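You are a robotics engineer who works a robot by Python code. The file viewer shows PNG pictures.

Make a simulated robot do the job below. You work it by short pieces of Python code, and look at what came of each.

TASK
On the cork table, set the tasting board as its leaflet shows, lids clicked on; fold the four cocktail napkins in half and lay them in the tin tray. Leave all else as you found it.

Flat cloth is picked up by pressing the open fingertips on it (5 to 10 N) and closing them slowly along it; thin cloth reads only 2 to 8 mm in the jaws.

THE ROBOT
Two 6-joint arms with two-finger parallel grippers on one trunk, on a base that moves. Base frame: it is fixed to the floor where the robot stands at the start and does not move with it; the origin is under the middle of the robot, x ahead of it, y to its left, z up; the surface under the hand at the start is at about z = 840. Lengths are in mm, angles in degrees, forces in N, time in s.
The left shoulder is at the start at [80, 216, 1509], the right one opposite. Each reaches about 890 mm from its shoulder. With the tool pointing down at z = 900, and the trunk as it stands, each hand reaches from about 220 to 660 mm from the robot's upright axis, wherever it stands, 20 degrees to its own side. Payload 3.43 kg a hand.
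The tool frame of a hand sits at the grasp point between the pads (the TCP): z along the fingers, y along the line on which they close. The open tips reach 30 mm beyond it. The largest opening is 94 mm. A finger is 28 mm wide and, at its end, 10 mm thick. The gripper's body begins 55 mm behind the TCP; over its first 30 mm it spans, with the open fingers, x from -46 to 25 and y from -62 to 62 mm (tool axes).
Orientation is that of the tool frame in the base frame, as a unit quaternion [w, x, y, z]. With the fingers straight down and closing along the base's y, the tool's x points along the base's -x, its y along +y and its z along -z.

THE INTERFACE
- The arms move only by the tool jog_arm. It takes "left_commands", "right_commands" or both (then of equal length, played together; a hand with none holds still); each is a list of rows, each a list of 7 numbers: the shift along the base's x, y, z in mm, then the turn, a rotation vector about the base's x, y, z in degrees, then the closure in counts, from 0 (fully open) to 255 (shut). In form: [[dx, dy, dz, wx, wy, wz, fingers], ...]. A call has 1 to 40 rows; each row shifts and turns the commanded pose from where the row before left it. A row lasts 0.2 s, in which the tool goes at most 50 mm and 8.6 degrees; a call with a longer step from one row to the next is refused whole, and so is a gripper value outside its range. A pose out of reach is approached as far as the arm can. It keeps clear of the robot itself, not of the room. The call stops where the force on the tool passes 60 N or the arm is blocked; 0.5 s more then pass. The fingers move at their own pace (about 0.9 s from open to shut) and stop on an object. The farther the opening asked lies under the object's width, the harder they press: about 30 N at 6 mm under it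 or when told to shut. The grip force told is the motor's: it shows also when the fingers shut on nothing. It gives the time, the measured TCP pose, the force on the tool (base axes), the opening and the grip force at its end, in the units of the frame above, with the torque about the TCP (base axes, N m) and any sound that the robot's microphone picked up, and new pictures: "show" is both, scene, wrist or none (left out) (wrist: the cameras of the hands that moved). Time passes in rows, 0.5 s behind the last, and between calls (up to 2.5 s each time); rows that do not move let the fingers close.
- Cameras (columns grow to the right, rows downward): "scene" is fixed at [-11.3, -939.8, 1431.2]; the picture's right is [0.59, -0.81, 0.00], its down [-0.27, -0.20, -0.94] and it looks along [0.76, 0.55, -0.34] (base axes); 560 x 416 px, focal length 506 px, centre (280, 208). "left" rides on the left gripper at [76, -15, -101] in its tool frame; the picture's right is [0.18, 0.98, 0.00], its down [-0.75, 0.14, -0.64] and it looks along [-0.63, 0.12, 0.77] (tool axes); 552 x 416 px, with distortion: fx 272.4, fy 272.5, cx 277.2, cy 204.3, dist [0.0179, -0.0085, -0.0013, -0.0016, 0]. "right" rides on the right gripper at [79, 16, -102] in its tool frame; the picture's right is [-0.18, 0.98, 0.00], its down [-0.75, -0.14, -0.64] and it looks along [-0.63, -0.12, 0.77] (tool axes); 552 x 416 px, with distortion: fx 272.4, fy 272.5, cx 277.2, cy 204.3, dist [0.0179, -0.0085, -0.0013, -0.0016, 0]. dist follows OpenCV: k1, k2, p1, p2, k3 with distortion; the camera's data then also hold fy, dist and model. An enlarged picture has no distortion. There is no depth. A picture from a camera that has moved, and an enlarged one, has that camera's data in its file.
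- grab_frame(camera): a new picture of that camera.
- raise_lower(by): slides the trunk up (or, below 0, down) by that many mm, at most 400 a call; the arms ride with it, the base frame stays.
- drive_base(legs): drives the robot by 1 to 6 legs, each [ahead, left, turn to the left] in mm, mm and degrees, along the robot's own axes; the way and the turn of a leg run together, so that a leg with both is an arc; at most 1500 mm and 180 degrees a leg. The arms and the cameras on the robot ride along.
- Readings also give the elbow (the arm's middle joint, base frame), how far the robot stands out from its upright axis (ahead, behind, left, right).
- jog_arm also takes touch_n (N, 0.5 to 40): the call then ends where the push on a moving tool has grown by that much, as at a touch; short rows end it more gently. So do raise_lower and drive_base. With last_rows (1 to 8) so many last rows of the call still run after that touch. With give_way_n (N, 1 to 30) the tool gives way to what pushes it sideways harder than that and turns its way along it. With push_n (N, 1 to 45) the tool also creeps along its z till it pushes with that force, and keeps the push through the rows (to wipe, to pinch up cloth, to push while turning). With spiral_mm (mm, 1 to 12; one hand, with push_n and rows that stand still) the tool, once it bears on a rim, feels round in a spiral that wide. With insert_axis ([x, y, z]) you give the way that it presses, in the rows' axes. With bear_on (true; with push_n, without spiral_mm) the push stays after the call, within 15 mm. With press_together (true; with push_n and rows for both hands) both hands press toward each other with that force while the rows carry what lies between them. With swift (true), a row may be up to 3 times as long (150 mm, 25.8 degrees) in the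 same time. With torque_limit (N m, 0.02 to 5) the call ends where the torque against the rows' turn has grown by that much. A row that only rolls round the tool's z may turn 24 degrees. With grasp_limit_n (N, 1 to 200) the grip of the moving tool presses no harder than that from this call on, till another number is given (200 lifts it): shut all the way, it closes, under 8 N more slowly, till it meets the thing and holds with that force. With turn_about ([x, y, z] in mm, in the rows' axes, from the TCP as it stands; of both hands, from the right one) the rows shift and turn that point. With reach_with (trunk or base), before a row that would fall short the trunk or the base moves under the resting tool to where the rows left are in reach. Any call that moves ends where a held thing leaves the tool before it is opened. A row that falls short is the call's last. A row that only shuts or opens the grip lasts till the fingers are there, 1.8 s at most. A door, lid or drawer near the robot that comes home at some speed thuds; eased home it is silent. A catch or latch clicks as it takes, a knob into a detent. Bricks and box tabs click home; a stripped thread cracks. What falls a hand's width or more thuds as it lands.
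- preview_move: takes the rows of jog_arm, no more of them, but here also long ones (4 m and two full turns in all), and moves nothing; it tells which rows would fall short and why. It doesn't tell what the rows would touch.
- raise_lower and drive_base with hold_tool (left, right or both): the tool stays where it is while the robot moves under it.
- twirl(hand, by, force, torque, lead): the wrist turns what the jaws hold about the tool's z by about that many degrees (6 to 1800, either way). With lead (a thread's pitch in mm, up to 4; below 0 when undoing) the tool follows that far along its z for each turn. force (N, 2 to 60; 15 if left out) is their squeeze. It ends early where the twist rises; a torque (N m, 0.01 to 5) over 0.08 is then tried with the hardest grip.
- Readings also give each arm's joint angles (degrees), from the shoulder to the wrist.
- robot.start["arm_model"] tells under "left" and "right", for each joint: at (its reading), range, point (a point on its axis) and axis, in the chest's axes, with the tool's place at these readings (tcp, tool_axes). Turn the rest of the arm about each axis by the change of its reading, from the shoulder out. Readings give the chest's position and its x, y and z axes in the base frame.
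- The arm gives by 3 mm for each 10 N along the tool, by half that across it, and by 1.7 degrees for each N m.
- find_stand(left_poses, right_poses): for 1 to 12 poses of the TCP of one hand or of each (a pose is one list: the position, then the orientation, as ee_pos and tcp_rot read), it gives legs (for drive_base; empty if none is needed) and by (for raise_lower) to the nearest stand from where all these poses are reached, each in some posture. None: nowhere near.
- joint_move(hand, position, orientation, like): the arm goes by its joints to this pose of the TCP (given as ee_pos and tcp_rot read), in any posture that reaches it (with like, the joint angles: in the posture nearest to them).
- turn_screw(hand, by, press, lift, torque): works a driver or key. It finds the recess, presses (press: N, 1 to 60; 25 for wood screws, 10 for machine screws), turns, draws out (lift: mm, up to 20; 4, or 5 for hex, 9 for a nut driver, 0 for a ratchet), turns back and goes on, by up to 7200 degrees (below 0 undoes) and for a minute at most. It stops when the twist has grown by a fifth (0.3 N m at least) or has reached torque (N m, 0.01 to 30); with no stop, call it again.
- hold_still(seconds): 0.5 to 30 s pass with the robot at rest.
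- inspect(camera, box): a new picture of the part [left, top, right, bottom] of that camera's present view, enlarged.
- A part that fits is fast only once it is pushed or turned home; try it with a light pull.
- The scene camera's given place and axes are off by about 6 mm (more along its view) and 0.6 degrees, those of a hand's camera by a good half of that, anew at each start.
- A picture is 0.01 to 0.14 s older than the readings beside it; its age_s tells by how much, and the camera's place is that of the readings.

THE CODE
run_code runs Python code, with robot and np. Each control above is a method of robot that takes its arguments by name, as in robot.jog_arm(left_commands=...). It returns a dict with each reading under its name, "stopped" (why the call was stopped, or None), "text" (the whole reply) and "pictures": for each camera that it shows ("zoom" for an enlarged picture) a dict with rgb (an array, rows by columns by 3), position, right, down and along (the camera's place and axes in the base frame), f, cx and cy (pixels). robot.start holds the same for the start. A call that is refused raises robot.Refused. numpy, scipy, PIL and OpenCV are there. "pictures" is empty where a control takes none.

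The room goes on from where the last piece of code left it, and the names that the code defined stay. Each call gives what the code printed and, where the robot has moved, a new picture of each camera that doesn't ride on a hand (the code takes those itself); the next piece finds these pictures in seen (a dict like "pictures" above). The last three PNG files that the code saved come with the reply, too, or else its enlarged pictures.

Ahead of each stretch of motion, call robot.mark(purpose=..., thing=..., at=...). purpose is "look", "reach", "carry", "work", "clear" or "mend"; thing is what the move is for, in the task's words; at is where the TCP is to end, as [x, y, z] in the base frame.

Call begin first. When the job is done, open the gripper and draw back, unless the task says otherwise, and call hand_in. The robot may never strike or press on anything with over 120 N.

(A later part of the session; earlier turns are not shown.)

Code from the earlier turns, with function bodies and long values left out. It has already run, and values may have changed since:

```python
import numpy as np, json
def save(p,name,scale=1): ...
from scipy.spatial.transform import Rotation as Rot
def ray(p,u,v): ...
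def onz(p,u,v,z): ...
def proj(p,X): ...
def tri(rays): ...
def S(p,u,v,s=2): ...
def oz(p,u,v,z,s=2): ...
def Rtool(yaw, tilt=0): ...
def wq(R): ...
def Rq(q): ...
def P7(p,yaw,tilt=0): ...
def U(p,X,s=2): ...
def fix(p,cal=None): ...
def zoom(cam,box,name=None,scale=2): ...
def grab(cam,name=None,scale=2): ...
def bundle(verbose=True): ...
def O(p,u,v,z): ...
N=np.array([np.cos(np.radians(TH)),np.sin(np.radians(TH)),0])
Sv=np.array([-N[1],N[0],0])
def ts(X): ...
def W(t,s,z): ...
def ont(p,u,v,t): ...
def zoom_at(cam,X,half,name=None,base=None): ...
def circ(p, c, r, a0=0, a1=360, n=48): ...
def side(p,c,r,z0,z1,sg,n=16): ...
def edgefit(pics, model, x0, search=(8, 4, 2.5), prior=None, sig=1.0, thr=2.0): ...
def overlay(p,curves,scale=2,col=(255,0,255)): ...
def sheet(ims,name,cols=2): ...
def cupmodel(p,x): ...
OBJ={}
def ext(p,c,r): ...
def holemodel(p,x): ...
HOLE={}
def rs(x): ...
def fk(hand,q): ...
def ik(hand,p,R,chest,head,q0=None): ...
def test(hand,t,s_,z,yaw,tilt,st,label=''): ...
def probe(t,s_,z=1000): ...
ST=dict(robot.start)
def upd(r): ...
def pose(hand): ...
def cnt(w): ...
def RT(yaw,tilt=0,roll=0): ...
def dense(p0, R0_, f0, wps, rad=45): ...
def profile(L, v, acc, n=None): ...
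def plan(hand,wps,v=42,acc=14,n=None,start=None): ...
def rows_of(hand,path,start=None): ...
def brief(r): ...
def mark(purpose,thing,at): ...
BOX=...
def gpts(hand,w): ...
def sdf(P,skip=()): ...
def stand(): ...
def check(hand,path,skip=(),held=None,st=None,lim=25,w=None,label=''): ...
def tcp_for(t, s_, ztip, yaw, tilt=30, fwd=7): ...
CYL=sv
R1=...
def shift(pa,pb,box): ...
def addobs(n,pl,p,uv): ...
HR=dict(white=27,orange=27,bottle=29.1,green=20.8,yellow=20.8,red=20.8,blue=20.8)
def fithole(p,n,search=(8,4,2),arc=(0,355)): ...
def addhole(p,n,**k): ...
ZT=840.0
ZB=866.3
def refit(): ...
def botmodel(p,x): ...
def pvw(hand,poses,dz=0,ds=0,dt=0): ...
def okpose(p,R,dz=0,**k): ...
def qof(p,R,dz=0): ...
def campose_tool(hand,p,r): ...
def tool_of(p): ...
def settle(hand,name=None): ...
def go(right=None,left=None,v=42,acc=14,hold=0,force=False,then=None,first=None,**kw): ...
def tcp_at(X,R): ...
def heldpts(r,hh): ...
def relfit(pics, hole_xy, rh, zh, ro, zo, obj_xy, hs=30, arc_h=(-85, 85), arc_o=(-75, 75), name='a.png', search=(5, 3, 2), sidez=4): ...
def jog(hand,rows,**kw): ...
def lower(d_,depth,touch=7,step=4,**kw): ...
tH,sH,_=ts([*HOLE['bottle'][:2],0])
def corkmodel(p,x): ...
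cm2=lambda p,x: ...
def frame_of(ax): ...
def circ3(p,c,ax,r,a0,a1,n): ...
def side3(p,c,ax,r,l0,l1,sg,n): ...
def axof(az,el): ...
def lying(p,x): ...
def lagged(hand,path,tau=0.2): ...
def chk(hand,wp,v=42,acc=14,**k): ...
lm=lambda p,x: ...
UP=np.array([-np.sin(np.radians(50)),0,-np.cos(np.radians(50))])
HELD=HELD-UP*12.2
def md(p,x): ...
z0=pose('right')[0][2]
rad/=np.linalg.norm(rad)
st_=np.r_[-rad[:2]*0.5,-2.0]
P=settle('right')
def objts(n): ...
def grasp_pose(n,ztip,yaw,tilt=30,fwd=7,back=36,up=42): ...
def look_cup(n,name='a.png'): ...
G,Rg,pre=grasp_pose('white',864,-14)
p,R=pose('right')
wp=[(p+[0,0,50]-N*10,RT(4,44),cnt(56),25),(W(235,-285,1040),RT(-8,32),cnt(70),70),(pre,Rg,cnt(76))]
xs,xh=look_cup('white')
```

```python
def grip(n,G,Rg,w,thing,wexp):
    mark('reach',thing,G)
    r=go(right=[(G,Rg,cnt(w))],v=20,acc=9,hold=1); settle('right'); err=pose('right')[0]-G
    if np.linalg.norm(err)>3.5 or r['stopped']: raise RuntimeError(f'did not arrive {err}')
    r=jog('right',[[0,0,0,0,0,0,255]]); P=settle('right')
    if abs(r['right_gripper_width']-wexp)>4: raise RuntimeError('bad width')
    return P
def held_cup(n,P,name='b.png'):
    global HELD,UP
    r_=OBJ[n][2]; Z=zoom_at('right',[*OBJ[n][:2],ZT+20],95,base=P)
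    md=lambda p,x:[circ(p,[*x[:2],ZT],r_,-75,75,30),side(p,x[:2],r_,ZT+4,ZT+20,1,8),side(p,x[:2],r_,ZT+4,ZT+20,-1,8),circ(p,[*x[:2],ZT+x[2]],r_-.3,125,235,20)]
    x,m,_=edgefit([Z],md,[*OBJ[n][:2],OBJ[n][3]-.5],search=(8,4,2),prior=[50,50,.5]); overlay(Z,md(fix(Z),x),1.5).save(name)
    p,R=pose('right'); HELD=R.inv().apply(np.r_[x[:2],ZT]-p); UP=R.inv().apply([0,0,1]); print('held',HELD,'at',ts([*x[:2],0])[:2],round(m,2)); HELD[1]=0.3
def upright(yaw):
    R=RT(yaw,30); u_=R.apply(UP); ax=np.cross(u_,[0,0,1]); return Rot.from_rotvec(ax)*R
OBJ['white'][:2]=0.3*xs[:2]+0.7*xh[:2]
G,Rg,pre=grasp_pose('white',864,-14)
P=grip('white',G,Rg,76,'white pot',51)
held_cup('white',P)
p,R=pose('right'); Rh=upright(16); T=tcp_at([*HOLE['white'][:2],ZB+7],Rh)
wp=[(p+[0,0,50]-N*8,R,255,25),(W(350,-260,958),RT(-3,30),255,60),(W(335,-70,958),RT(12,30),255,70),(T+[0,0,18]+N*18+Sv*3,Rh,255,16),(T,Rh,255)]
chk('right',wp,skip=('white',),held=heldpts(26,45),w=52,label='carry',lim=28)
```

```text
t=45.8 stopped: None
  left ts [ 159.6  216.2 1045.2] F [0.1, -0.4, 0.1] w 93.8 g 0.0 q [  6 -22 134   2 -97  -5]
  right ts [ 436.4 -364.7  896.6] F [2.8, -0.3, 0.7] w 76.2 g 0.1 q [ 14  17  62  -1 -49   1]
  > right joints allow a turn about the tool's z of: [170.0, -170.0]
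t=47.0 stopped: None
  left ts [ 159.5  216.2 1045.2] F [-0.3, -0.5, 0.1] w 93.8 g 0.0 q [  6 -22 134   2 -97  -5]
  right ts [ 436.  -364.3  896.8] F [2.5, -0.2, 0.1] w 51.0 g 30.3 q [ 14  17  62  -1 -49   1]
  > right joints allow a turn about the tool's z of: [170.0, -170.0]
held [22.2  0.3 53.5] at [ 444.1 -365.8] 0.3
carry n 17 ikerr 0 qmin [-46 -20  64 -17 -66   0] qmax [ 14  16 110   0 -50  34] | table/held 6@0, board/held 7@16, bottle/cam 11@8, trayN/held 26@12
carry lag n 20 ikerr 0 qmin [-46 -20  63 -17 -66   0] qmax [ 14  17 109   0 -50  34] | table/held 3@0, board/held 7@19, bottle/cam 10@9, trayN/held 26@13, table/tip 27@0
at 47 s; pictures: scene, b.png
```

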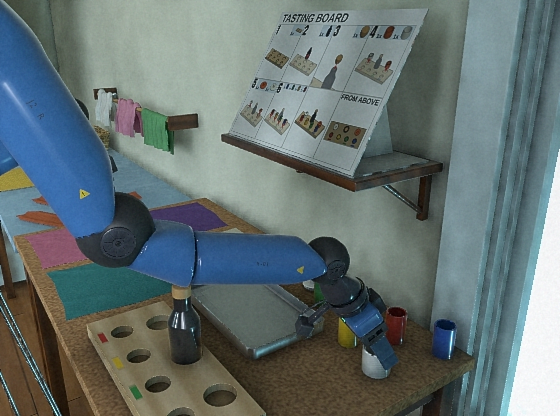

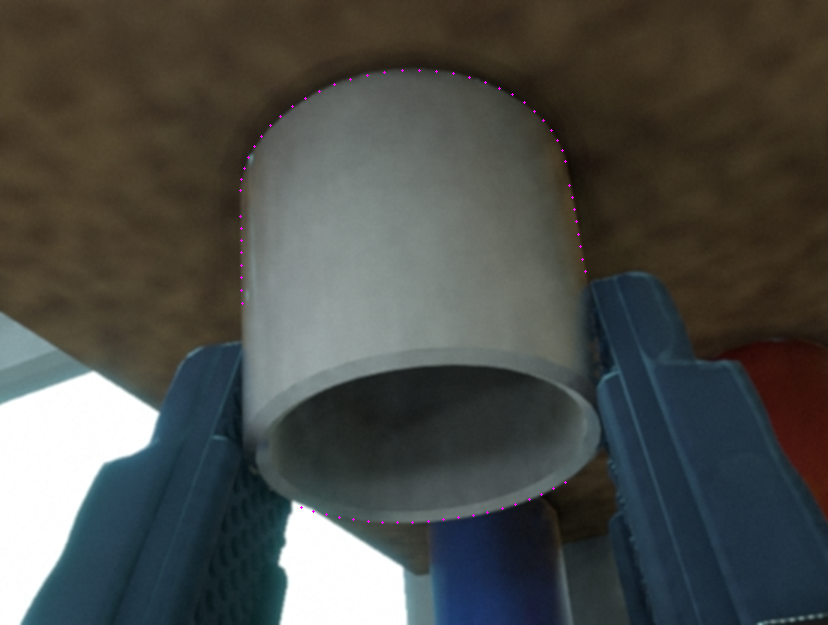

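```python
wp=[(p+[0,0,50]-N*8,R,255,25),(W(372,-270,958),RT(-3,30),255,60),(W(365,-50,958),RT(10,30),255,80),(T+[0,0,18]+N*18+Sv*3,Rh,255,16),(T,Rh,255)]
chk('right',wp,skip=('white',),held=heldpts(26,45),w=52,label='carry',lim=28)
mark('carry','white pot',T-[0,0,21])
r=go(right=wp,hold=1)
def over_hole(n,ro,hs=20):
    P=settle('right'); p,R=pose('right'); B=p+R.apply(HELD); c=[*HOLE[n][:2],ZB+12]
    Z=zoom_at('right',c,85,base=P); Zs=zoom_at('scene',c,35); print('reckoned',ts(B)-ts([*HOLE[n][:2],ZB]))
    return relfit([Zs,Z],HOLE[n][:2],HR[n]-.2,ZB,ro,B[2],B[:2],hs=hs,search=(8,4,2))
d_,gap=over_hole('white',26)
```

```text
carry n 18 ikerr 0 qmin [-46 -20  64 -17 -66  -1] qmax [ 14  16 110   0 -50  34] | table/held 6@0, board/held 7@17, yellow/held 23@4, trayN/held 26@13
carry lag n 21 ikerr 0 qmin [-46 -20  63 -17 -66  -1] qmax [ 14  17 109   0 -50  34] | table/held 3@0, board/held 7@20, yellow/held 22@4, trayN/held 25@14, yellow/tip 27@3, table/tip 27@0
t=51.2 stopped: None
  left ts [ 159.6  216.2 1045.2] F [0.0, -0.3, 0.0] w 93.8 g 0.2 q [  6 -22 134   2 -97  -5]
  right ts [158.9 -47.1 929.5] F [-0.2, -2.3, -3.1] w 51.0 g 29.8 q [-46 -20 108 -17 -63  35]
  > right joints allow a turn about the tool's z of: [130.0, -200.0]
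reckoned [ 0.8 -1.5  4.1]
offset t,s: -1.08 -0.40 gap 6.2 rh 26.68 ro 26.07 res 0.28 [[166.3, -44.9], [167.2, -44.8]]
at 51 s; pictures: scene, a.png
```

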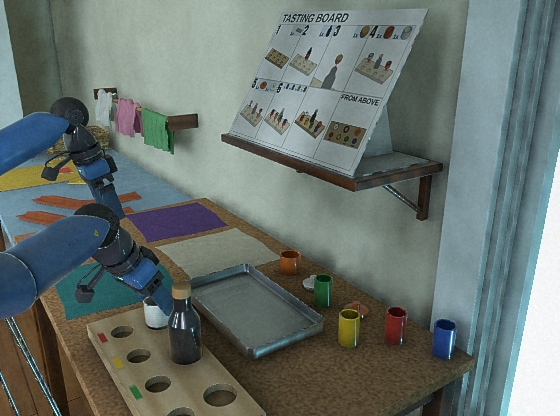

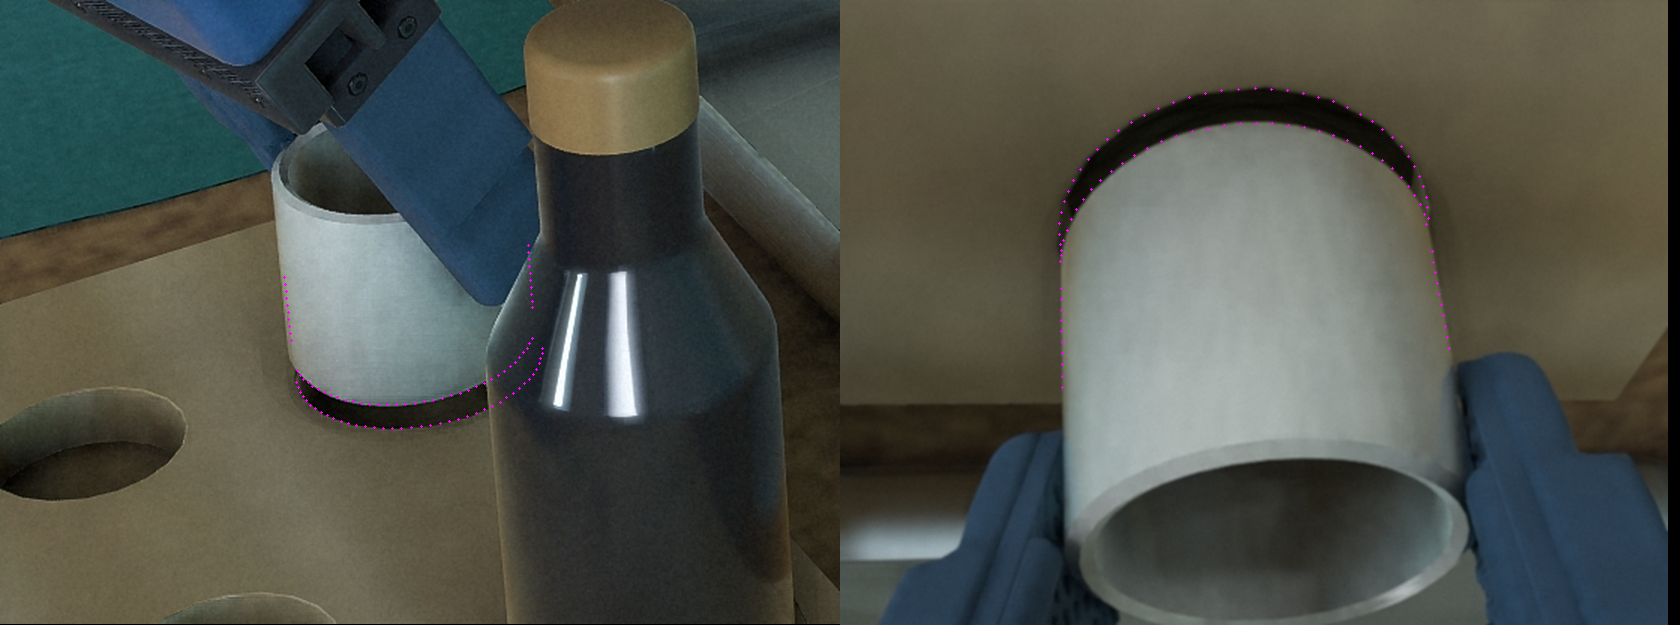

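```python
def settle(hand,name=None): return grab(hand,name)
ST['right_ee_pos']=r['right_ee_pos']; ST['right_tcp_rot']=r['right_tcp_rot']
z0=pose('right')[0][2]; mark('carry','white pot',pose('right')[0]-[0,0,20])
r=lower(d_,gap+16.5)
print('down',z0-pose('right')[0][2]); P=grab('right')
Z=zoom_at('right',[*HOLE['white'][:2],ZB+12],85,base=P); Zs=zoom_at('scene',[*HOLE['white'][:2],ZB+12],35); sheet([overlay(Zs,[],1.5),overlay(Z,[],1.5)],'a.png')
```

```text
t=53.2 stopped: stopped in row 6 (right hand): the force on the tool changed by as much as was asked; the commanded pose now lies on the row's line, as far along as the tool got
  left ts [ 159.6  216.2 1045.1] F [-0.3, 0.1, 0.7] w 93.8 g 0.0 q [  6 -22 134   2 -97  -5]
  right ts [159.9 -46.7 910.8] F [-0.8, -0.9, 1.8] w 51.0 g 29.8 q [-46 -19 104 -17 -60  36]
  > right joints allow a turn about the tool's z of: [130.0, -200.0]
  > stopped in row 6 (right hand): the force on the tool changed by as much as was asked; the commanded pose now lies on the row's line, as far along as the tool got
down 18.700000000000045
at 53 s; pictures: scene, a.png
```

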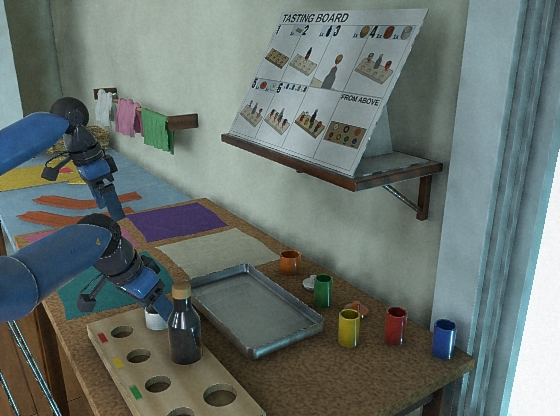

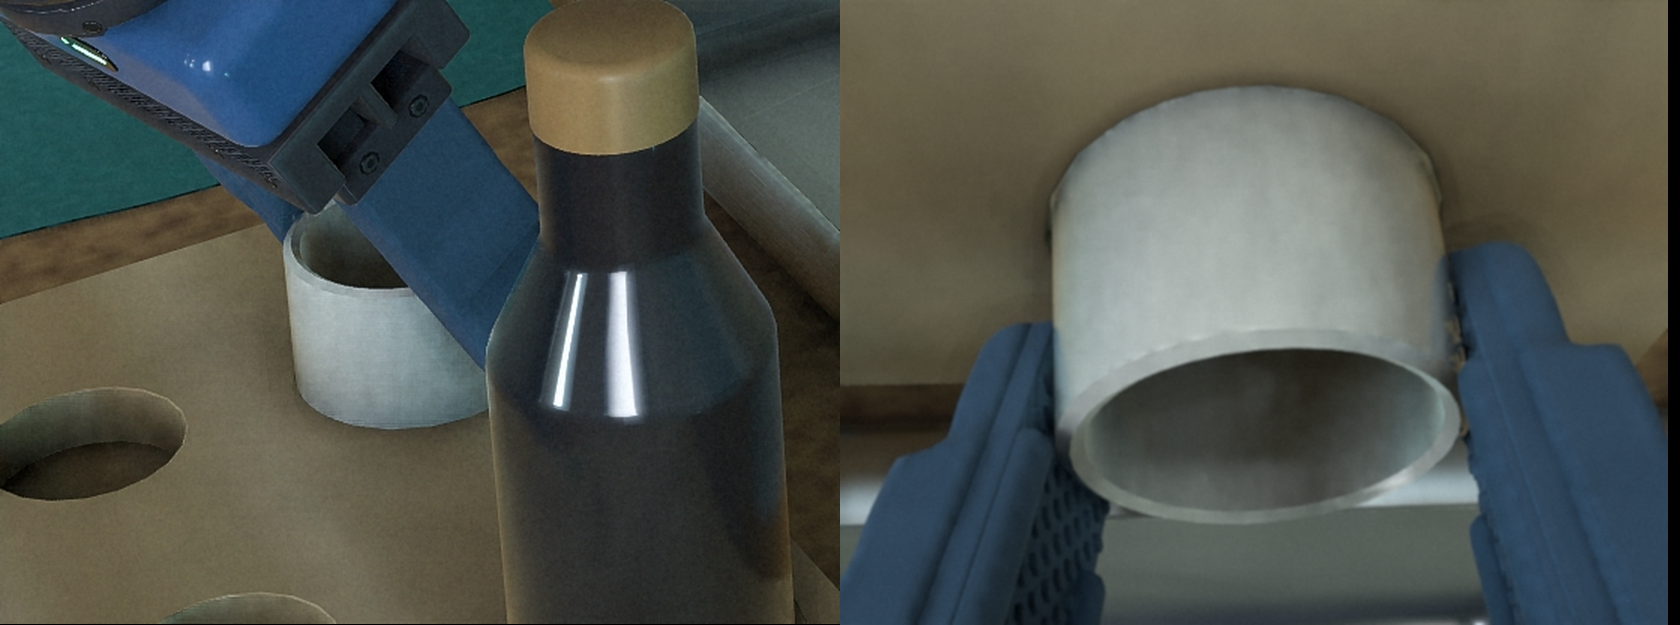

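```python
ZF=854.0
tw_,sw_,_=ts([*HOLE['white'][:2],0]); CYL['white']=[(tw_,sw_,26,854,899)]
G,Rg,pre=grasp_pose('orange',864,20)
p,R=pose('right')
mark('clear','white pot',p+[0,0,50])
r=jog('right',[[0,0,0,0,0,0,cnt(76)]]); p,R=pose('right')
mid=W(380,-10,965)
wp=[(p+[0,0,58],R,cnt(76),28),(mid,Rg,cnt(76))]
chk('right',wp,label='out',lim=25)
mark('reach','orange pot',G)
r=go(right=wp)
r=upd(robot.raise_lower(by=-100,hold_tool='right')); brief(r); print(ts(stand()[0]))
wp=[(pre,Rg,cnt(76))]
chk('right',wp,label='to orange',lim=40); check('right',[(G,Rg,cnt(76))],lim=40)
```

```text
t=54.0 stopped: None
  left ts [ 159.6  216.1 1045.3] F [0.0, -0.3, 0.2] w 93.8 g 0.1 q [  6 -22 134   2 -97  -5]
  right ts [159.8 -46.8 910.5] F [-0.8, -0.6, 0.3] w 76.2 g 0.0 q [-46 -19 104 -17 -60  36]
  > right joints allow a turn about the tool's z of: [130.0, -200.0]
out n 10 ikerr 0 qmin [-46 -20  82 -17 -69   8] qmax [-26  11 113  -4 -61  36] | white/tip 12@0, white/finger 14@0, board/tip 17@0
out lag n 13 ikerr 0 qmin [-46 -20  82 -17 -68   8] qmax [-26  11 111  -4 -60  36] | white/tip 12@0, white/finger 13@0, board/tip 14@0
t=56.6 stopped: None
  left ts [ 159.5  216.2 1045.2] F [-0.1, -0.2, 0.1] w 93.8 g 0.0 q [  6 -22 134   2 -97  -5]
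  right ts [380.3 -10.5 965.8] F [1.1, 0.7, -0.5] w 76.2 g 0.1 q [-26  11  82  -3 -64   7]
  > right joints allow a turn about the tool's z of: [160.0, -180.0]
t=58.7 stopped: None
  left ts [159.8 216.3 945.4] F [-1.1, -0.9, 0.2] w 93.8 g 0.1 q [  6 -22 134   2 -97  -5]
  right ts [380.3 -10.3 966.1] F [0.7, -0.8, -0.1] w 76.2 g 0.0 q [-26  13  98  -3 -82   6]
[-177.7  -22.6 1408.8]
to orange n 6 ikerr 0 qmin [-26  14  63  -3 -81   4] qmax [-24  32  97  -2 -66   6] | shelf/wrist 8@4, shelf/forearm 8@4, orange/tip 34@5, leaflet/wrist 38@4, leaflet/forearm 38@4
to orange lag n 9 ikerr 0 qmin [-26  13  63  -3 -81   4] qmax [-24  32  98  -2 -66   6] | shelf/wrist 8@5, shelf/forearm 8@5, orange/tip 34@8, leaflet/wrist 38@6, leaflet/forearm 38@6
 n 1 ikerr 0 qmin [-23  43  36  -3 -49   5] qmax [-23  43  36  -3 -49   5] | orange/tip 12@0, orange/finger 13@0, table/tip 24@0, wlid/tip 27@0, shelf/forearm 32@0, wlid/finger 33@0
at 59 s; pictures: scene
```

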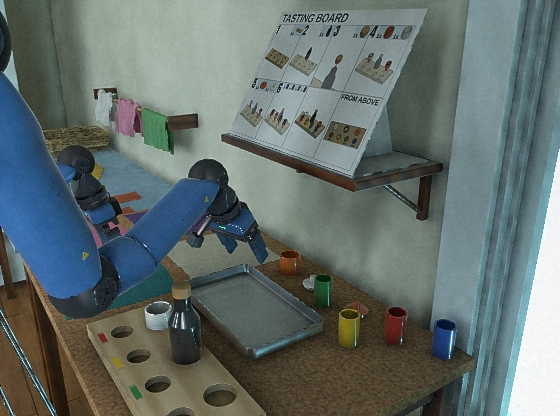

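```python
print('baseboard',ts(O(R1,420,309,0)),ts(O(R1,200,345,0)))
TILT=35
def grasp_pose(n,ztip,yaw,tilt=35,fwd=9,back=48,up=26):
    t,s_=objts(n); G=tcp_for(t,s_,ztip,yaw,tilt,fwd); Rg=RT(yaw,tilt); fw=RT(yaw,0).apply([-1,0,0]); return G,Rg,G-fw*back+[0,0,up]
def upright(yaw):
    R=RT(yaw,TILT); u_=R.apply(UP); ax=np.cross(u_,[0,0,1]); return Rot.from_rotvec(ax)*R
G,Rg,pre=grasp_pose('orange',864,20)
wp=[(pre,Rg,cnt(76))]
chk('right',wp,label='to orange',lim=40); check('right',[(G,Rg,cnt(76))],lim=40)
mark('reach','orange pot',G)
r=go(right=wp,hold=1)
xs,xh=look_cup('orange')
```

```text
baseboard [ 628.8 -788.1    0. ] [  634.5 -1327.2     0. ]
to orange n 6 ikerr 0 qmin [-26  13  68  -3 -80   5] qmax [-24  27  97  -3 -60   6] | orange/tip 29@5, trayF/tip 31@3, trayL/tip 36@4, shelf/wrist 38@3, shelf/forearm 38@3
to orange lag n 9 ikerr 0 qmin [-26  13  68  -3 -81   5] qmax [-24  27  98  -3 -60   6] | orange/tip 29@8, trayF/tip 30@4, trayL/tip 35@5, shelf/wrist 38@4, shelf/forearm 38@4
 n 1 ikerr 0 qmin [-23  39  43  -3 -46   5] qmax [-23  39  43  -3 -46   5] | orange/tip 12@0, orange/finger 13@0, table/tip 24@0, wlid/tip 28@0, wlid/finger 32@0
t=60.1 stopped: None
  left ts [159.7 216.3 945.1] F [-1.1, -0.9, 0.1] w 93.8 g 0.1 q [  6 -22 134   2 -97  -5]
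  right ts [484.2  15.1 921.9] F [1.3, 1.4, 1.0] w 76.2 g 0.1 q [-24  27  68  -3 -60   6]
  > right joints allow a turn about the tool's z of: [160.0, -170.0]
orange was [538.  35.] scene [538.   34.9] 0.25 hand [538.   33.1] [26.1 44.4] 0.16
at 60 s; pictures: scene, a.png
```

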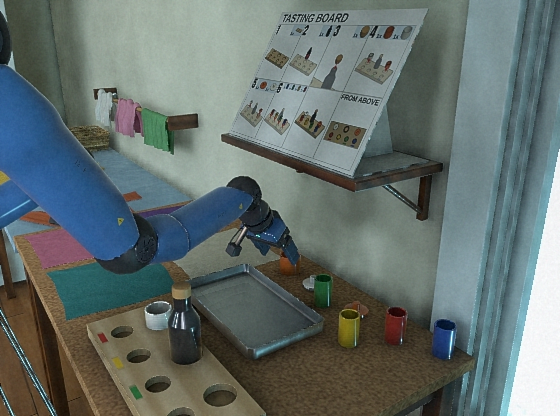

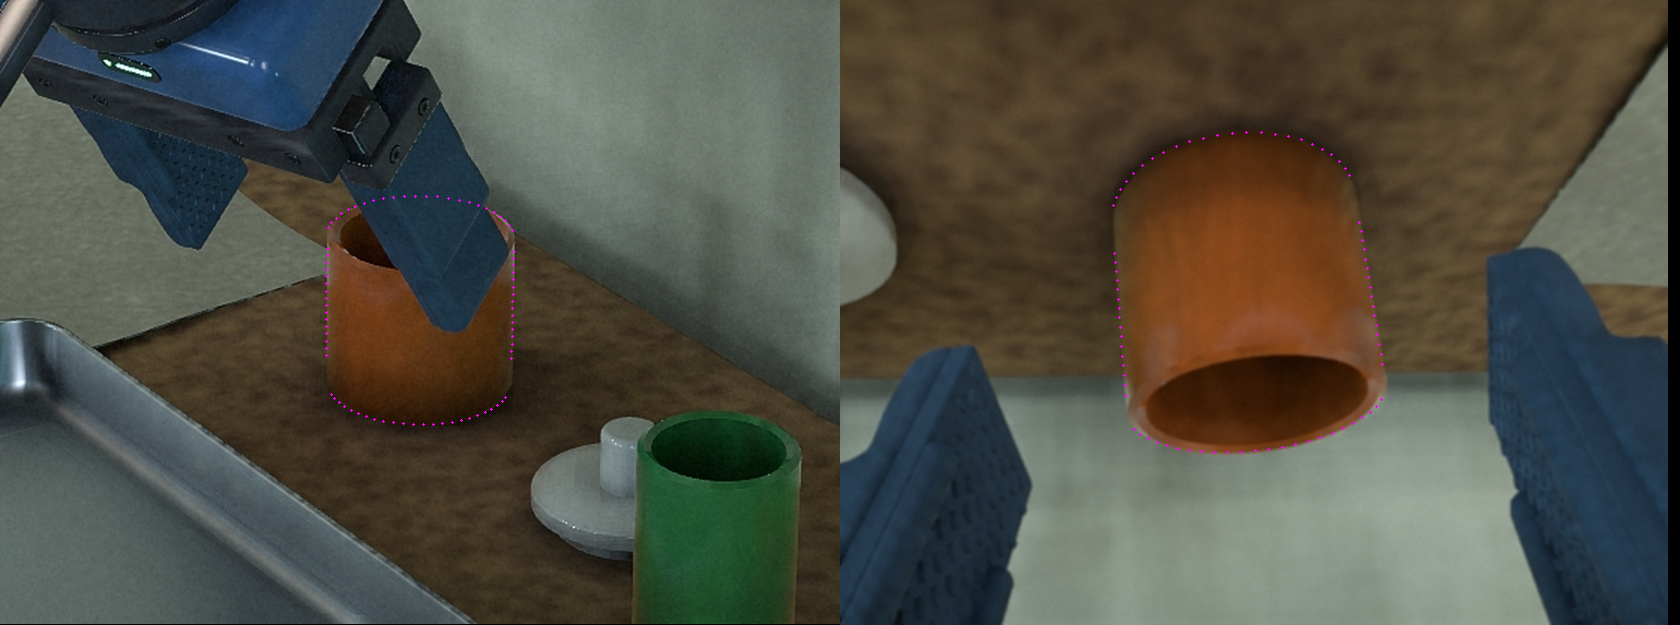

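```python
BOX['shelf']=(405,650,-325,150,1163,1192); BOX['leaflet']=(420,650,-315,140,1192,1500); BOX['wall']=(632,700,-1500,1500,0,2000)
OBJ['orange'][:2]=0.3*xs[:2]+0.7*xh[:2]
G,Rg,pre=grasp_pose('orange',864,20)
P=grip('orange',G,Rg,76,'orange pot',51)
held_cup('orange',P)
p,R=pose('right'); Rh=upright(-26); T=tcp_at([*HOLE['orange'][:2],ZB+7],Rh)
wp=[(p+[0,0,42]-N*32-Sv*10,R,255,22),(W(395,-40,955),RT(12,35),255,70),(W(380,-305,955),RT(-8,35),255,80),(T+[0,0,17]+N*45-Sv*8,RT(-17,35),255,25),(T,Rh,255)]
chk('right',wp,skip=('orange',),held=heldpts(26,45),w=52,label='carry',lim=28)
print(robot.preview_move(right_commands=rows_of('right',plan('right',wp)))['text'])
```

```text
t=61.7 stopped: None
  left ts [159.6 216.3 945.1] F [-1.1, -0.9, 0.1] w 93.8 g 0.0 q [  6 -22 134   2 -97  -5]
  right ts [529.6  31.2 897.2] F [0.2, 1.1, 0.6] w 76.2 g 0.1 q [-23  38  44  -3 -46   5]
  > right joints allow a turn about the tool's z of: [160.0, -170.0]
t=63.1 stopped: None
  left ts [159.7 216.4 945. ] F [-1.3, -1.1, -0.1] w 93.8 g 0.0 q [  6 -22 134   2 -97  -5]
  right ts [529.3  31.7 896.9] F [1.3, 1.2, -0.5] w 50.7 g 30.3 q [-23  38  43  -3 -47   5]
  > right joints allow a turn about the tool's z of: [160.0, -170.0]
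held [25.9 -0.3 51.4] at [537.3  34.4] 0.42
carry n 19 ikerr 0 qmin [-24 -34  47 -15 -75   3] qmax [  9  37 132  -2 -49  27] | table/held 5@0, board/held 7@18, trayF/held 20@3, shelf/wrist 21@2, shelf/forearm 21@2
carry lag n 22 ikerr 0 qmin [-24 -34  45 -15 -76   3] qmax [  9  38 132  -2 -48  27] | table/held 3@0, board/held 7@21, trayF/held 17@3, table/tip 27@0
every row is in reach
at 63 s; pictures: scene, b.png
```

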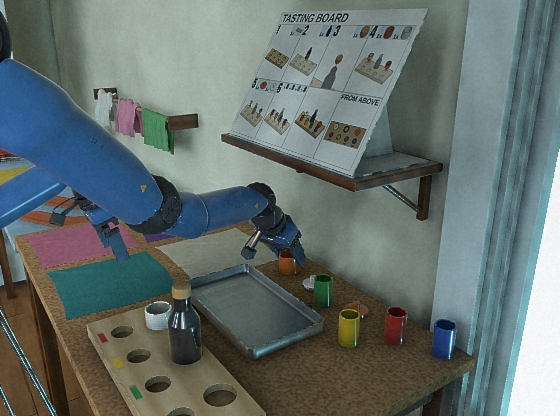

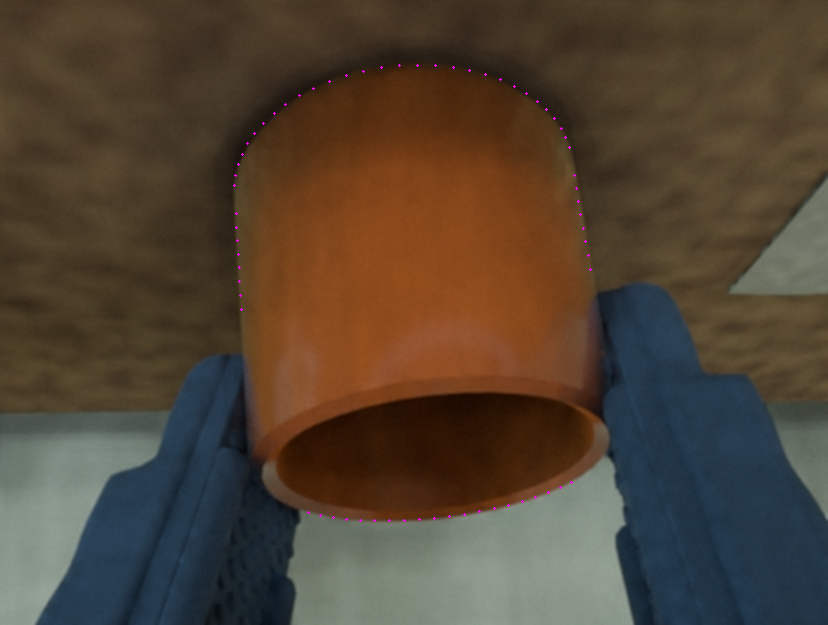

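```python
mark('carry','orange pot',T-[0,0,19])
r=go(right=wp,hold=1)
d_,gap=over_hole('orange',26)
```

```text
t=67.3 stopped: None
  left ts [159.6 216.2 945.1] F [-0.8, -1.2, -0.3] w 93.8 g 0.1 q [  6 -22 134   2 -97  -5]
  right ts [ 159.5 -292.7  930. ] F [4.9, 1.6, 0.0] w 50.7 g 30.2 q [  2 -34 132 -15 -66  26]
  > right joints allow a turn about the tool's z of: [140.0, -200.0]
reckoned [ 0.2 -0.8  6.8]
offset t,s: -1.27 0.40 gap 7.7 rh 26.91 ro 25.95 res 0.37 [[167.5, -294.8], [168.8, -295.6]]
at 67 s; pictures: scene, a.png
```

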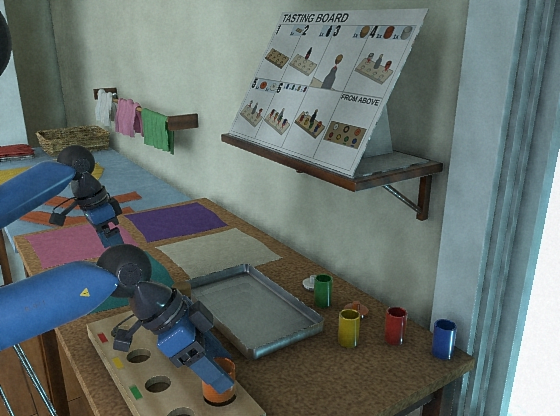

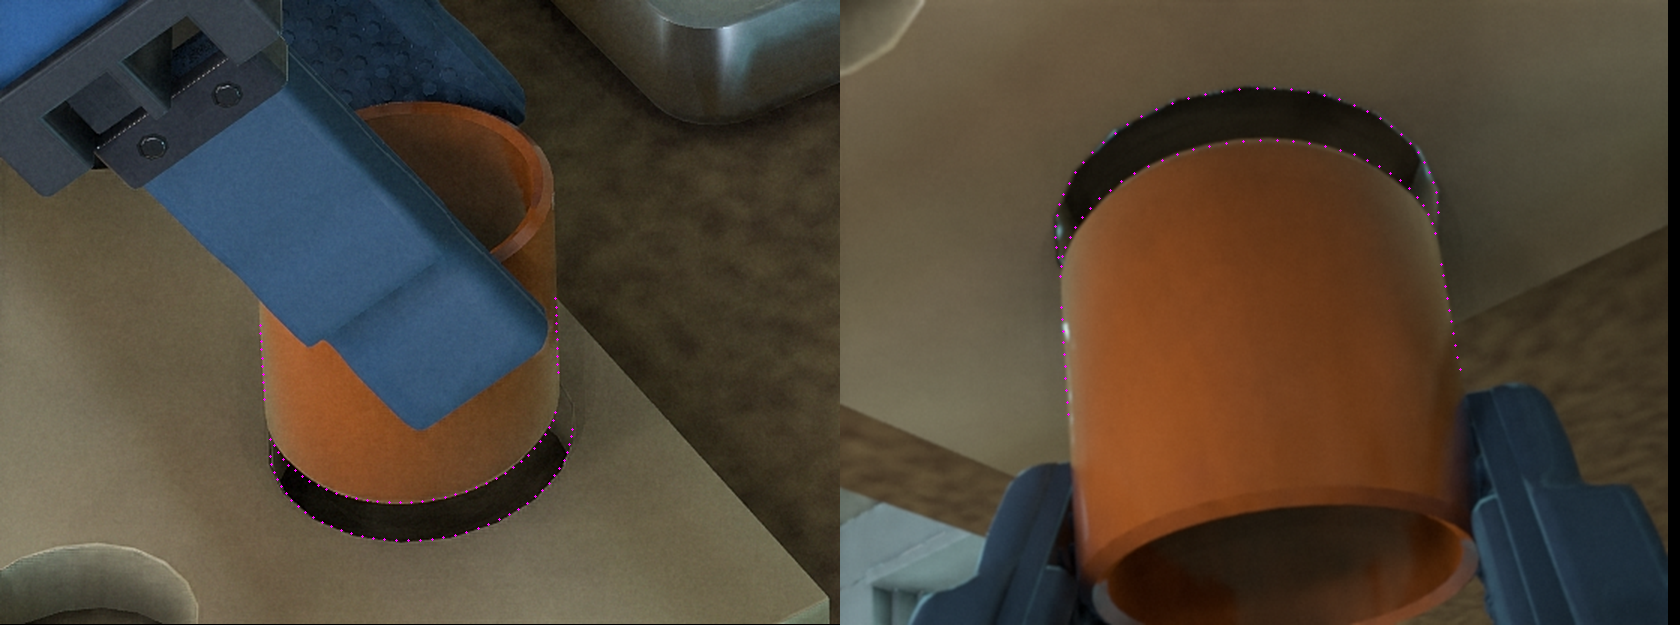

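```python
def set_in(n,thing,d_,gap,zexp,wopen):
    mark('carry',thing,np.r_[pose('right')[0][:2],zexp])
    r=lower(d_,gap+15); z=pose('right')[0][2]; print('z',z,'expected',zexp)
    if abs(z-zexp)>2.2: raise RuntimeError('not seated')
    mark('clear',thing,pose('right')[0]+[0,0,50]); r=jog('right',[[0,0,0,0,0,0,cnt(wopen)]])
set_in('orange','orange pot',d_,gap,911,76)
to_,so_,_=ts([*HOLE['orange'][:2],0]); CYL['orange']=[(to_,so_,26,854,899)]
OBJ['olid']=np.r_[W(540.7,-206.5,0)[:2]]; OBJ['wlid']=np.r_[W(538.2,-62,0)[:2]]
G,Rg,pre=grasp_pose('olid',853.5,2,fwd=7,back=40,up=32)
p,R=pose('right')
wp=[(p+[0,0,52]+N*8,RT(-22,35),cnt(76),24),(W(300,-290,965),RT(-6,35),cnt(60),60),(W(410,-212,950),Rg,cnt(40),50),(pre,Rg,cnt(38))]
chk('right',wp,label='to olid',lim=25); check('right',[(G,Rg,cnt(38))],lim=25)
print(robot.preview_move(right_commands=rows_of('right',plan('right',wp)))['text'])
```

```text
t=69.3 stopped: stopped in row 6 (right hand): the force on the tool changed by as much as was asked; the commanded pose now lies on the row's line, as far along as the tool got
  left ts [159.5 216.3 945. ] F [-0.8, -1.5, -0.6] w 93.8 g 0.1 q [  6 -22 134   2 -97  -5]
  right ts [ 161.1 -293.3  910.2] F [-2.8, -0.3, 0.8] w 50.7 g 29.7 q [  2 -34 129 -15 -63  27]
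  > right joints allow a turn about the tool's z of: [140.0, -200.0]
  > stopped in row 6 (right hand): the force on the tool changed by as much as was asked; the commanded pose now lies on the row's line, as far along as the tool got
z 910.2 expected 911
t=70.0 stopped: None
  left ts [159.6 216.3 945.1] F [-0.5, -1.2, -0.5] w 93.8 g 0.0 q [  6 -22 134   2 -97  -5]
  right ts [ 161.  -293.2  909.9] F [-2.5, -0.3, 0.4] w 76.5 g 0.1 q [  2 -34 129 -15 -63  27]
  > right joints allow a turn about the tool's z of: [140.0, -200.0]
to olid n 13 ikerr 0 qmin [ -2 -33  79 -14 -77  -1] qmax [  8  19 136   0 -63  26] | orange/tip 12@0, yellow/finger 12@10, orange/finger 13@0, yellow/tip 15@10, board/tip 17@0, green/finger 24@12
to olid lag n 16 ikerr 0 qmin [ -2 -33  79 -15 -77   1] qmax [  7  19 134  -1 -63  26] | yellow/tip 11@10, yellow/finger 11@11, orange/tip 11@0, orange/finger 12@0, board/tip 14@0, green/finger 25@15
 n 1 ikerr 0 qmin [ -2  27  61  -1 -53   1] qmax [ -2  27  61  -1 -53   1] | olid/tip 2@0, olid/finger 13@0, table/tip 14@0, yellow/body 15@0, green/body 20@0, green/finger 21@0
every row is in reach
at 70 s; pictures: scene
```

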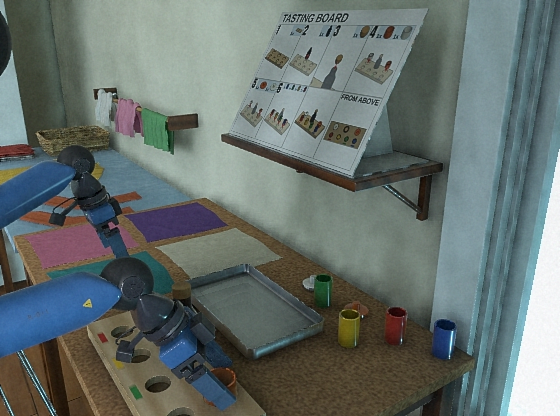

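```python
G,Rg,pre=grasp_pose('olid',853.5,-2,fwd=7,back=40,up=32)
wp=[(p+[0,0,52]+N*8,RT(-22,35),cnt(76),24),(W(290,-275,965),RT(-8,35),cnt(50),60),(W(385,-198,952),Rg,cnt(36),50),(pre,Rg,cnt(36))]
chk('right',wp,label='to olid',lim=25)
mark('reach','orange lid',G)
r=go(right=wp,hold=1)
LID=np.array([8,28,26,12,8.,21.5])  # knob r, top, disc r, disc top, disc underside, plug r
def lidmodel(p,x):
    c=x[:2]; rk,H,rd,hd,hp=x[2:7]
    return [circ(p,[*c,ZT+H-.4],rk-.4,105,255,14),side(p,c,rk,ZT+hd+3,ZT+H-2,1,8),side(p,c,rk,ZT+hd+3,ZT+H-2,-1,8),circ(p,[*c,ZT+hp],rd,-75,75,24),circ(p,[*c,ZT+hd-.3],rd-.3,95,145,10),circ(p,[*c,ZT+hd-.3],rd-.3,215,265,10)]
P=grab('right'); Z=zoom_at('right',[*OBJ['olid'],855],60,'a.png',base=P)
xh,m,_=edgefit([Z],lidmodel,[*OBJ['olid'],8,28,26,11,6.5],search=(12,6,3,2),prior=[9,9,.3,2,.2,2,2]); print(ts([*xh[:2],0]),xh[2:],m)
Zs=zoom_at('scene',[*OBJ['olid'],855],35)
sheet([overlay(Zs,lidmodel(fix(Zs),xh),1.5),overlay(Z,lidmodel(fix(Z),xh),1.5)],'b.png')
```

```text
to olid n 13 ikerr 0 qmin [ -5 -33  79 -14 -77   5] qmax [  5  19 136  -3 -63  26] | bottle/cam 7@6, orange/tip 12@0, orange/finger 13@0, board/tip 17@0, yellow/finger 18@10, green/finger 22@12, yellow/tip 22@10, bottle/body 24@3
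to olid lag n 16 ikerr 0 qmin [ -5 -33  79 -15 -77   7] qmax [  5  19 134  -4 -63  26] | bottle/cam 4@7, orange/tip 11@0, orange/finger 12@0, board/tip 14@0, yellow/finger 16@11, yellow/tip 21@10, green/finger 22@15, bottle/body 25@4
t=73.1 stopped: None
  left ts [159.5 216.2 945.1] F [-1.3, -0.3, -0.2] w 93.8 g 0.0 q [  6 -22 134   2 -97  -5]
  right ts [ 493.6 -204.5  918.7] F [-4.7, -0.5, 1.2] w 36.4 g 0.0 q [ -4  19  79  -4 -64   7]
  > right joints allow a turn about the tool's z of: [160.0, -180.0]
[ 539.8 -206.2    0. ] [ 7.9 26.7 25.9  9.8  5. ] 0.07743521899228906
at 73 s; pictures: scene, a.png, b.png
```

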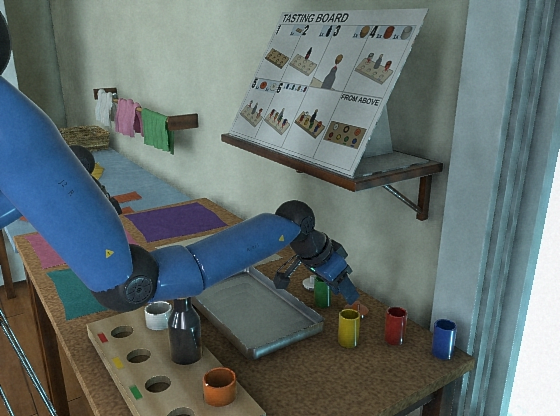

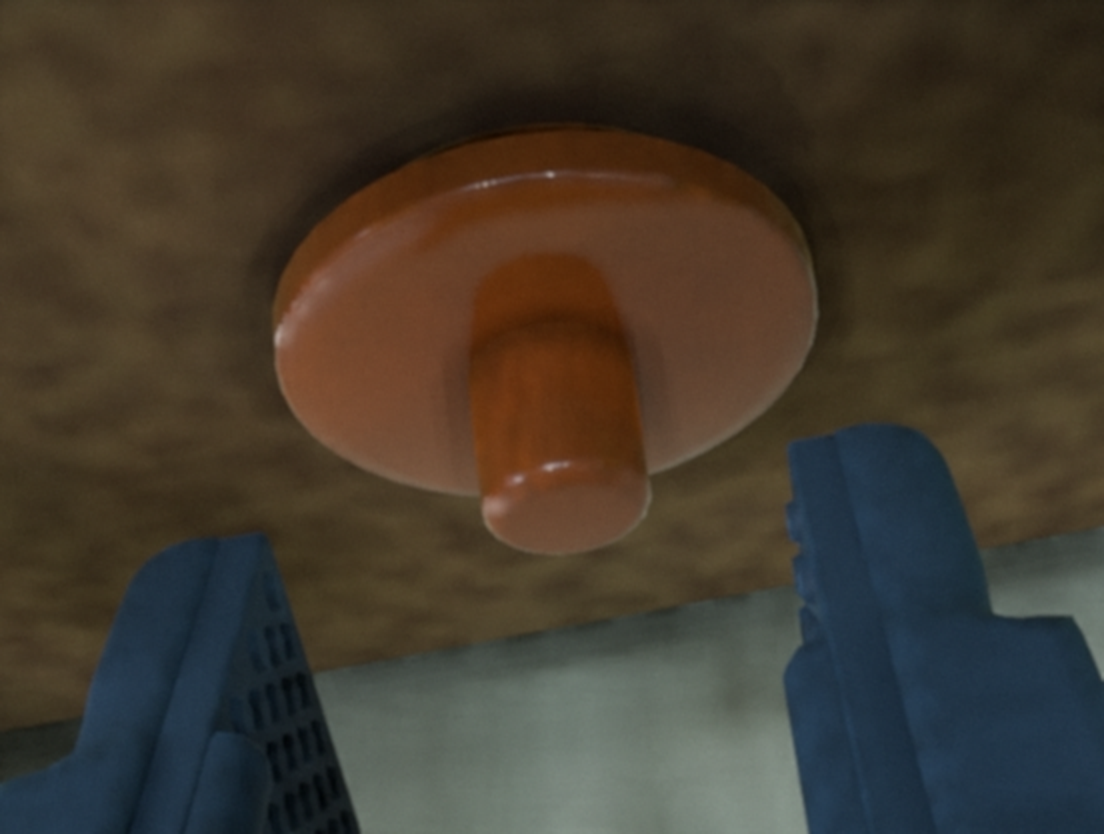

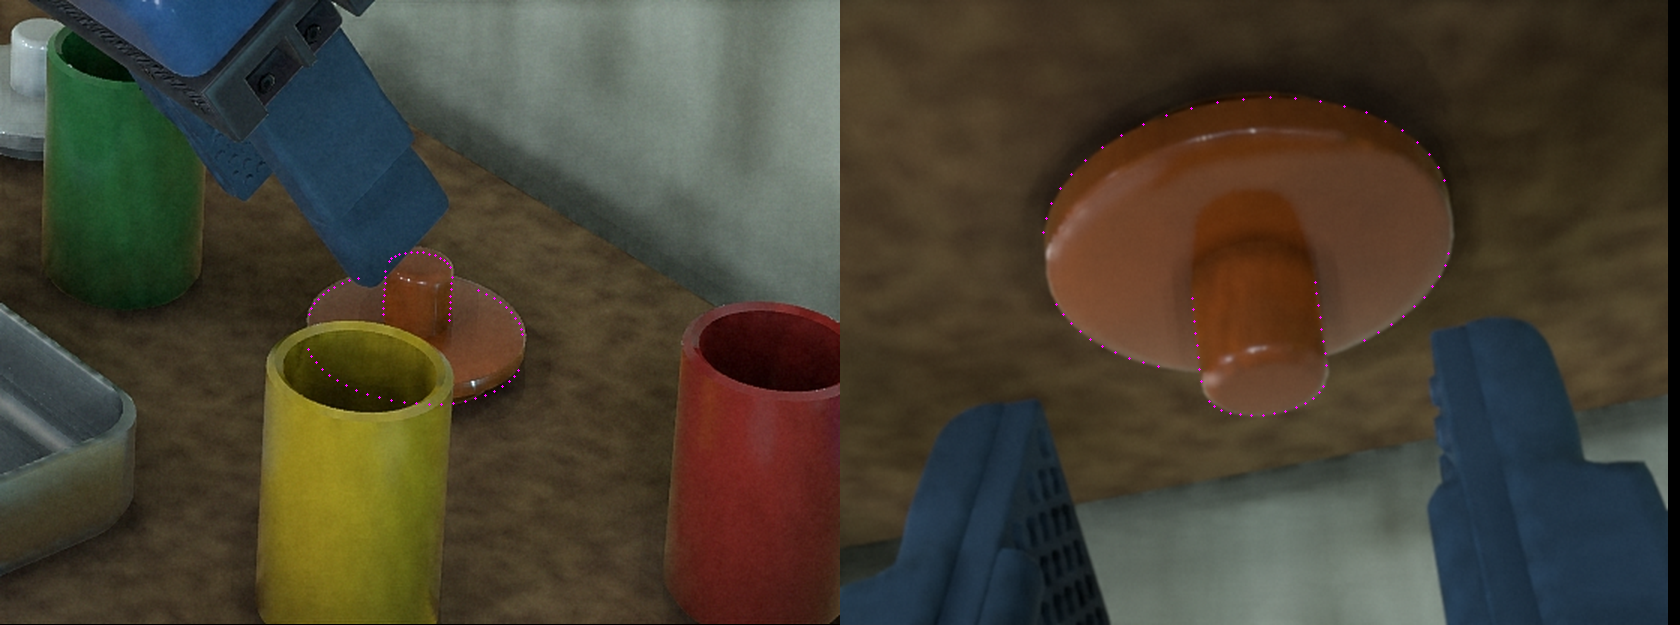

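```python
OBJ['olid']=xh[:2].copy()
G,Rg,pre=grasp_pose('olid',852.8,-2,fwd=7.5)
P=grip('olid',G,Rg,36,'orange lid',15)
def held_lid(n,P,name='b.png'):
    global HELD,UP
    Z=zoom_at('right',[*OBJ[n][:2],852],70,base=P)
    md=lambda p,x:[circ(p,[*x[:2],ZT+5.3],25.9,-88,88,36),circ(p,[*x[:2],ZT+x[2]-.4],7.5,125,235,12)]
    x,m,_=edgefit([Z],md,[*OBJ[n][:2],27],search=(8,4,2),prior=[50,50,.5]); overlay(Z,md(fix(Z),x),1.5).save(name)
    p,R=pose('right'); HELD=R.inv().apply(np.r_[x[:2],ZT]-p); UP=R.inv().apply([0,0,1]); print('held',HELD,'at',ts([*x[:2],0])[:2],x[2],round(m,2)); HELD[1]=0.3
held_lid('olid',P)
ZR=ZF+44.6
p,R=pose('right'); Rh=upright(-26); T=tcp_at([*HOLE['orange'][:2],ZR+5],Rh)
wp=[(p+[0,0,44]-N*22+Sv*4,R,255,22),(W(405,-198,958),RT(-2,35),255,40),(W(330,-305,972),RT(-8,35),255,60),(T+[0,0,17]+N*35-Sv*8,RT(-18,35),255,22),(T,Rh,255)]
chk('right',wp,skip=('olid',),held=heldpts(26,11),w=16,label='carry',lim=25)
print(robot.preview_move(right_commands=rows_of('right',plan('right',wp)))['text'])
```

```text
t=74.5 stopped: None
  left ts [159.6 216.2 945.1] F [-1.2, -0.5, -0.1] w 93.8 g 0.1 q [  6 -22 134   2 -97  -5]
  right ts [ 533.1 -205.4  885.8] F [-3.5, -0.3, 0.8] w 36.4 g 0.1 q [ -4  27  61  -5 -53   8]
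  > right joints allow a turn about the tool's z of: [160.0, -180.0]
t=75.4 stopped: None
  left ts [159.6 216.2 945.1] F [-1.1, -0.7, 0.0] w 93.8 g 0.0 q [  6 -22 134   2 -97  -5]
  right ts [ 532.7 -205.2  885.3] F [-3.1, -1.4, 1.8] w 14.3 g 29.9 q [ -4  27  61  -5 -53   8]
  > right joints allow a turn about the tool's z of: [160.0, -180.0]
held [20.9  0.8 40.7] at [ 539.  -205.1] 26.71234647177078 0.44
carry n 15 ikerr 0 qmin [ -5 -33  63 -15 -79   1] qmax [ 10  26 135   0 -55  26] | orange/held 4@14, table/held 5@0, orange/tip 17@14, table/tip 18@0, yellow/body 20@0, green/body 22@0, green/held 24@2
carry lag n 18 ikerr 0 qmin [ -5 -33  62 -15 -78   2] qmax [  9  26 135  -1 -54  26] | table/held 3@0, orange/held 5@17, table/tip 15@0, orange/tip 17@17, yellow/body 17@0, green/body 19@0
every row is in reach
at 75 s; pictures: scene, b.png
```

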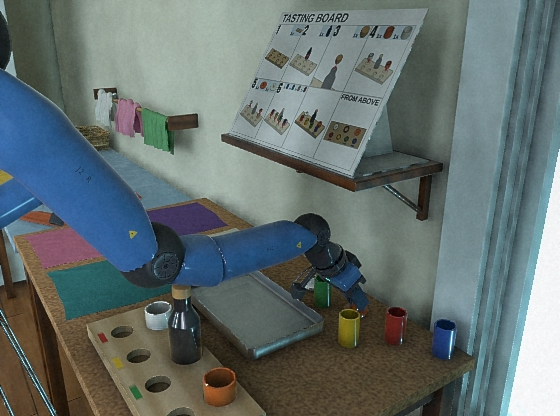

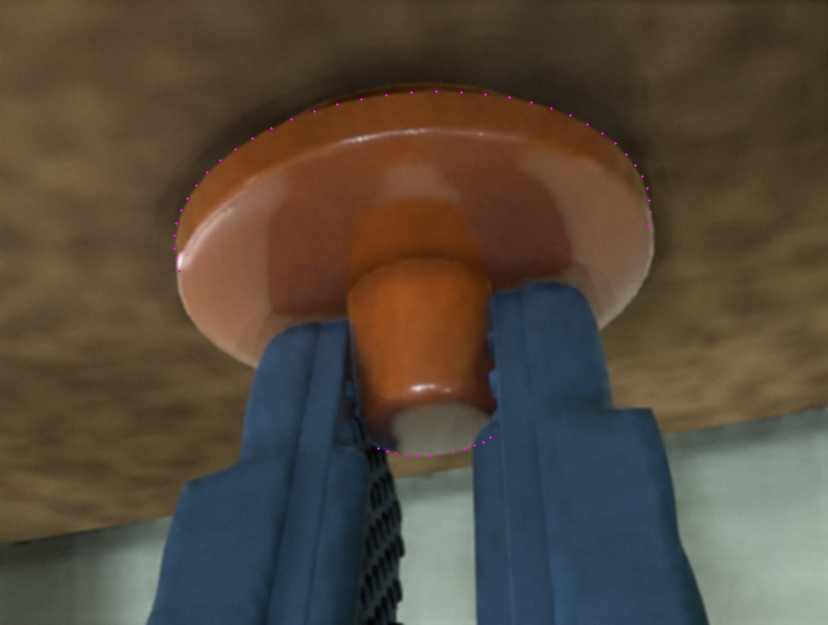

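```python
mark('carry','orange lid',T-[0,0,11])
r=go(right=wp,hold=1)
def over_pot(n):
    P=grab('right'); p,R=pose('right'); B=p+R.apply(HELD); c=[*HOLE[n][:2],ZR+2]; h0=HOLE[n][:2]
    Z=zoom_at('right',c,75,base=P); Zs=zoom_at('scene',c,35); print('reckoned',ts(B)-ts([*h0,ZR]))
    pics=[Zs,Z]; ids={id(p_['rgb']):k for k,p_ in enumerate(pics)}
    def md(p,x):
        k=ids[id(p['rgb'])]; pc_=x[5+2*k:7+2*k]; ax=np.array([x[3],x[4],1.]); ax/=np.linalg.norm(ax); c=np.r_[pc_,ZR]+x[:3]+ax*5.3
        cv=[side(p,pc_,26,ZR-24,ZR-3,1,10),side(p,pc_,26,ZR-24,ZR-3,-1,10),circ(p,[*pc_,ZR+x[9]],26,-70,70,24),circ3(p,c,ax,25.9,-88,88,36),side3(p,c,ax,25.9,.5,3.5,1,5),side3(p,c,ax,25.9,.5,3.5,-1,5)]
        return cv
    x,m,k=edgefit(pics,md,[*(B-[*h0,ZR]),0,0,*h0,*h0,0],search=(8,4,2),prior=[9,9,9,.05,.05,5,5,5,5,1])
    print('offset t %.2f s %.2f gap %.2f'%(x[:3]@N,x[:3]@Sv,x[2]-x[9]),'lean',np.degrees([np.r_[x[3:5],0]@N,np.r_[x[3:5],0]@Sv]),'rim',x[9],ts([*x[5:7],0]),ts([*x[7:9],0]),round(m,2))
    sheet([overlay(p_,md(fix(p_),x),1.5) for p_ in pics],'a.png'); return np.r_[x[:2],0],x[2]-x[9]
d_,gap=over_pot('orange')
```

```text
t=78.8 stopped: None
  left ts [159.5 216.2 945.1] F [-1.0, 0.0, 0.3] w 93.8 g 0.0 q [  6 -22 134   2 -97  -5]
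  right ts [ 161.1 -292.8  948.5] F [-3.5, 0.2, 0.4] w 14.3 g 30.5 q [  2 -33 135 -14 -70  25]
  > right joints allow a turn about the tool's z of: [140.0, -190.0]
reckoned [-0.4 -0.3  4.6]
offset t -0.04 s -0.20 gap 3.97 lean [-0.6  1.4] rim -0.5195691071481571 [ 167.8 -294.2    0. ] [ 169.1 -296.     0. ] 0.24
at 79 s; pictures: scene, a.png
```

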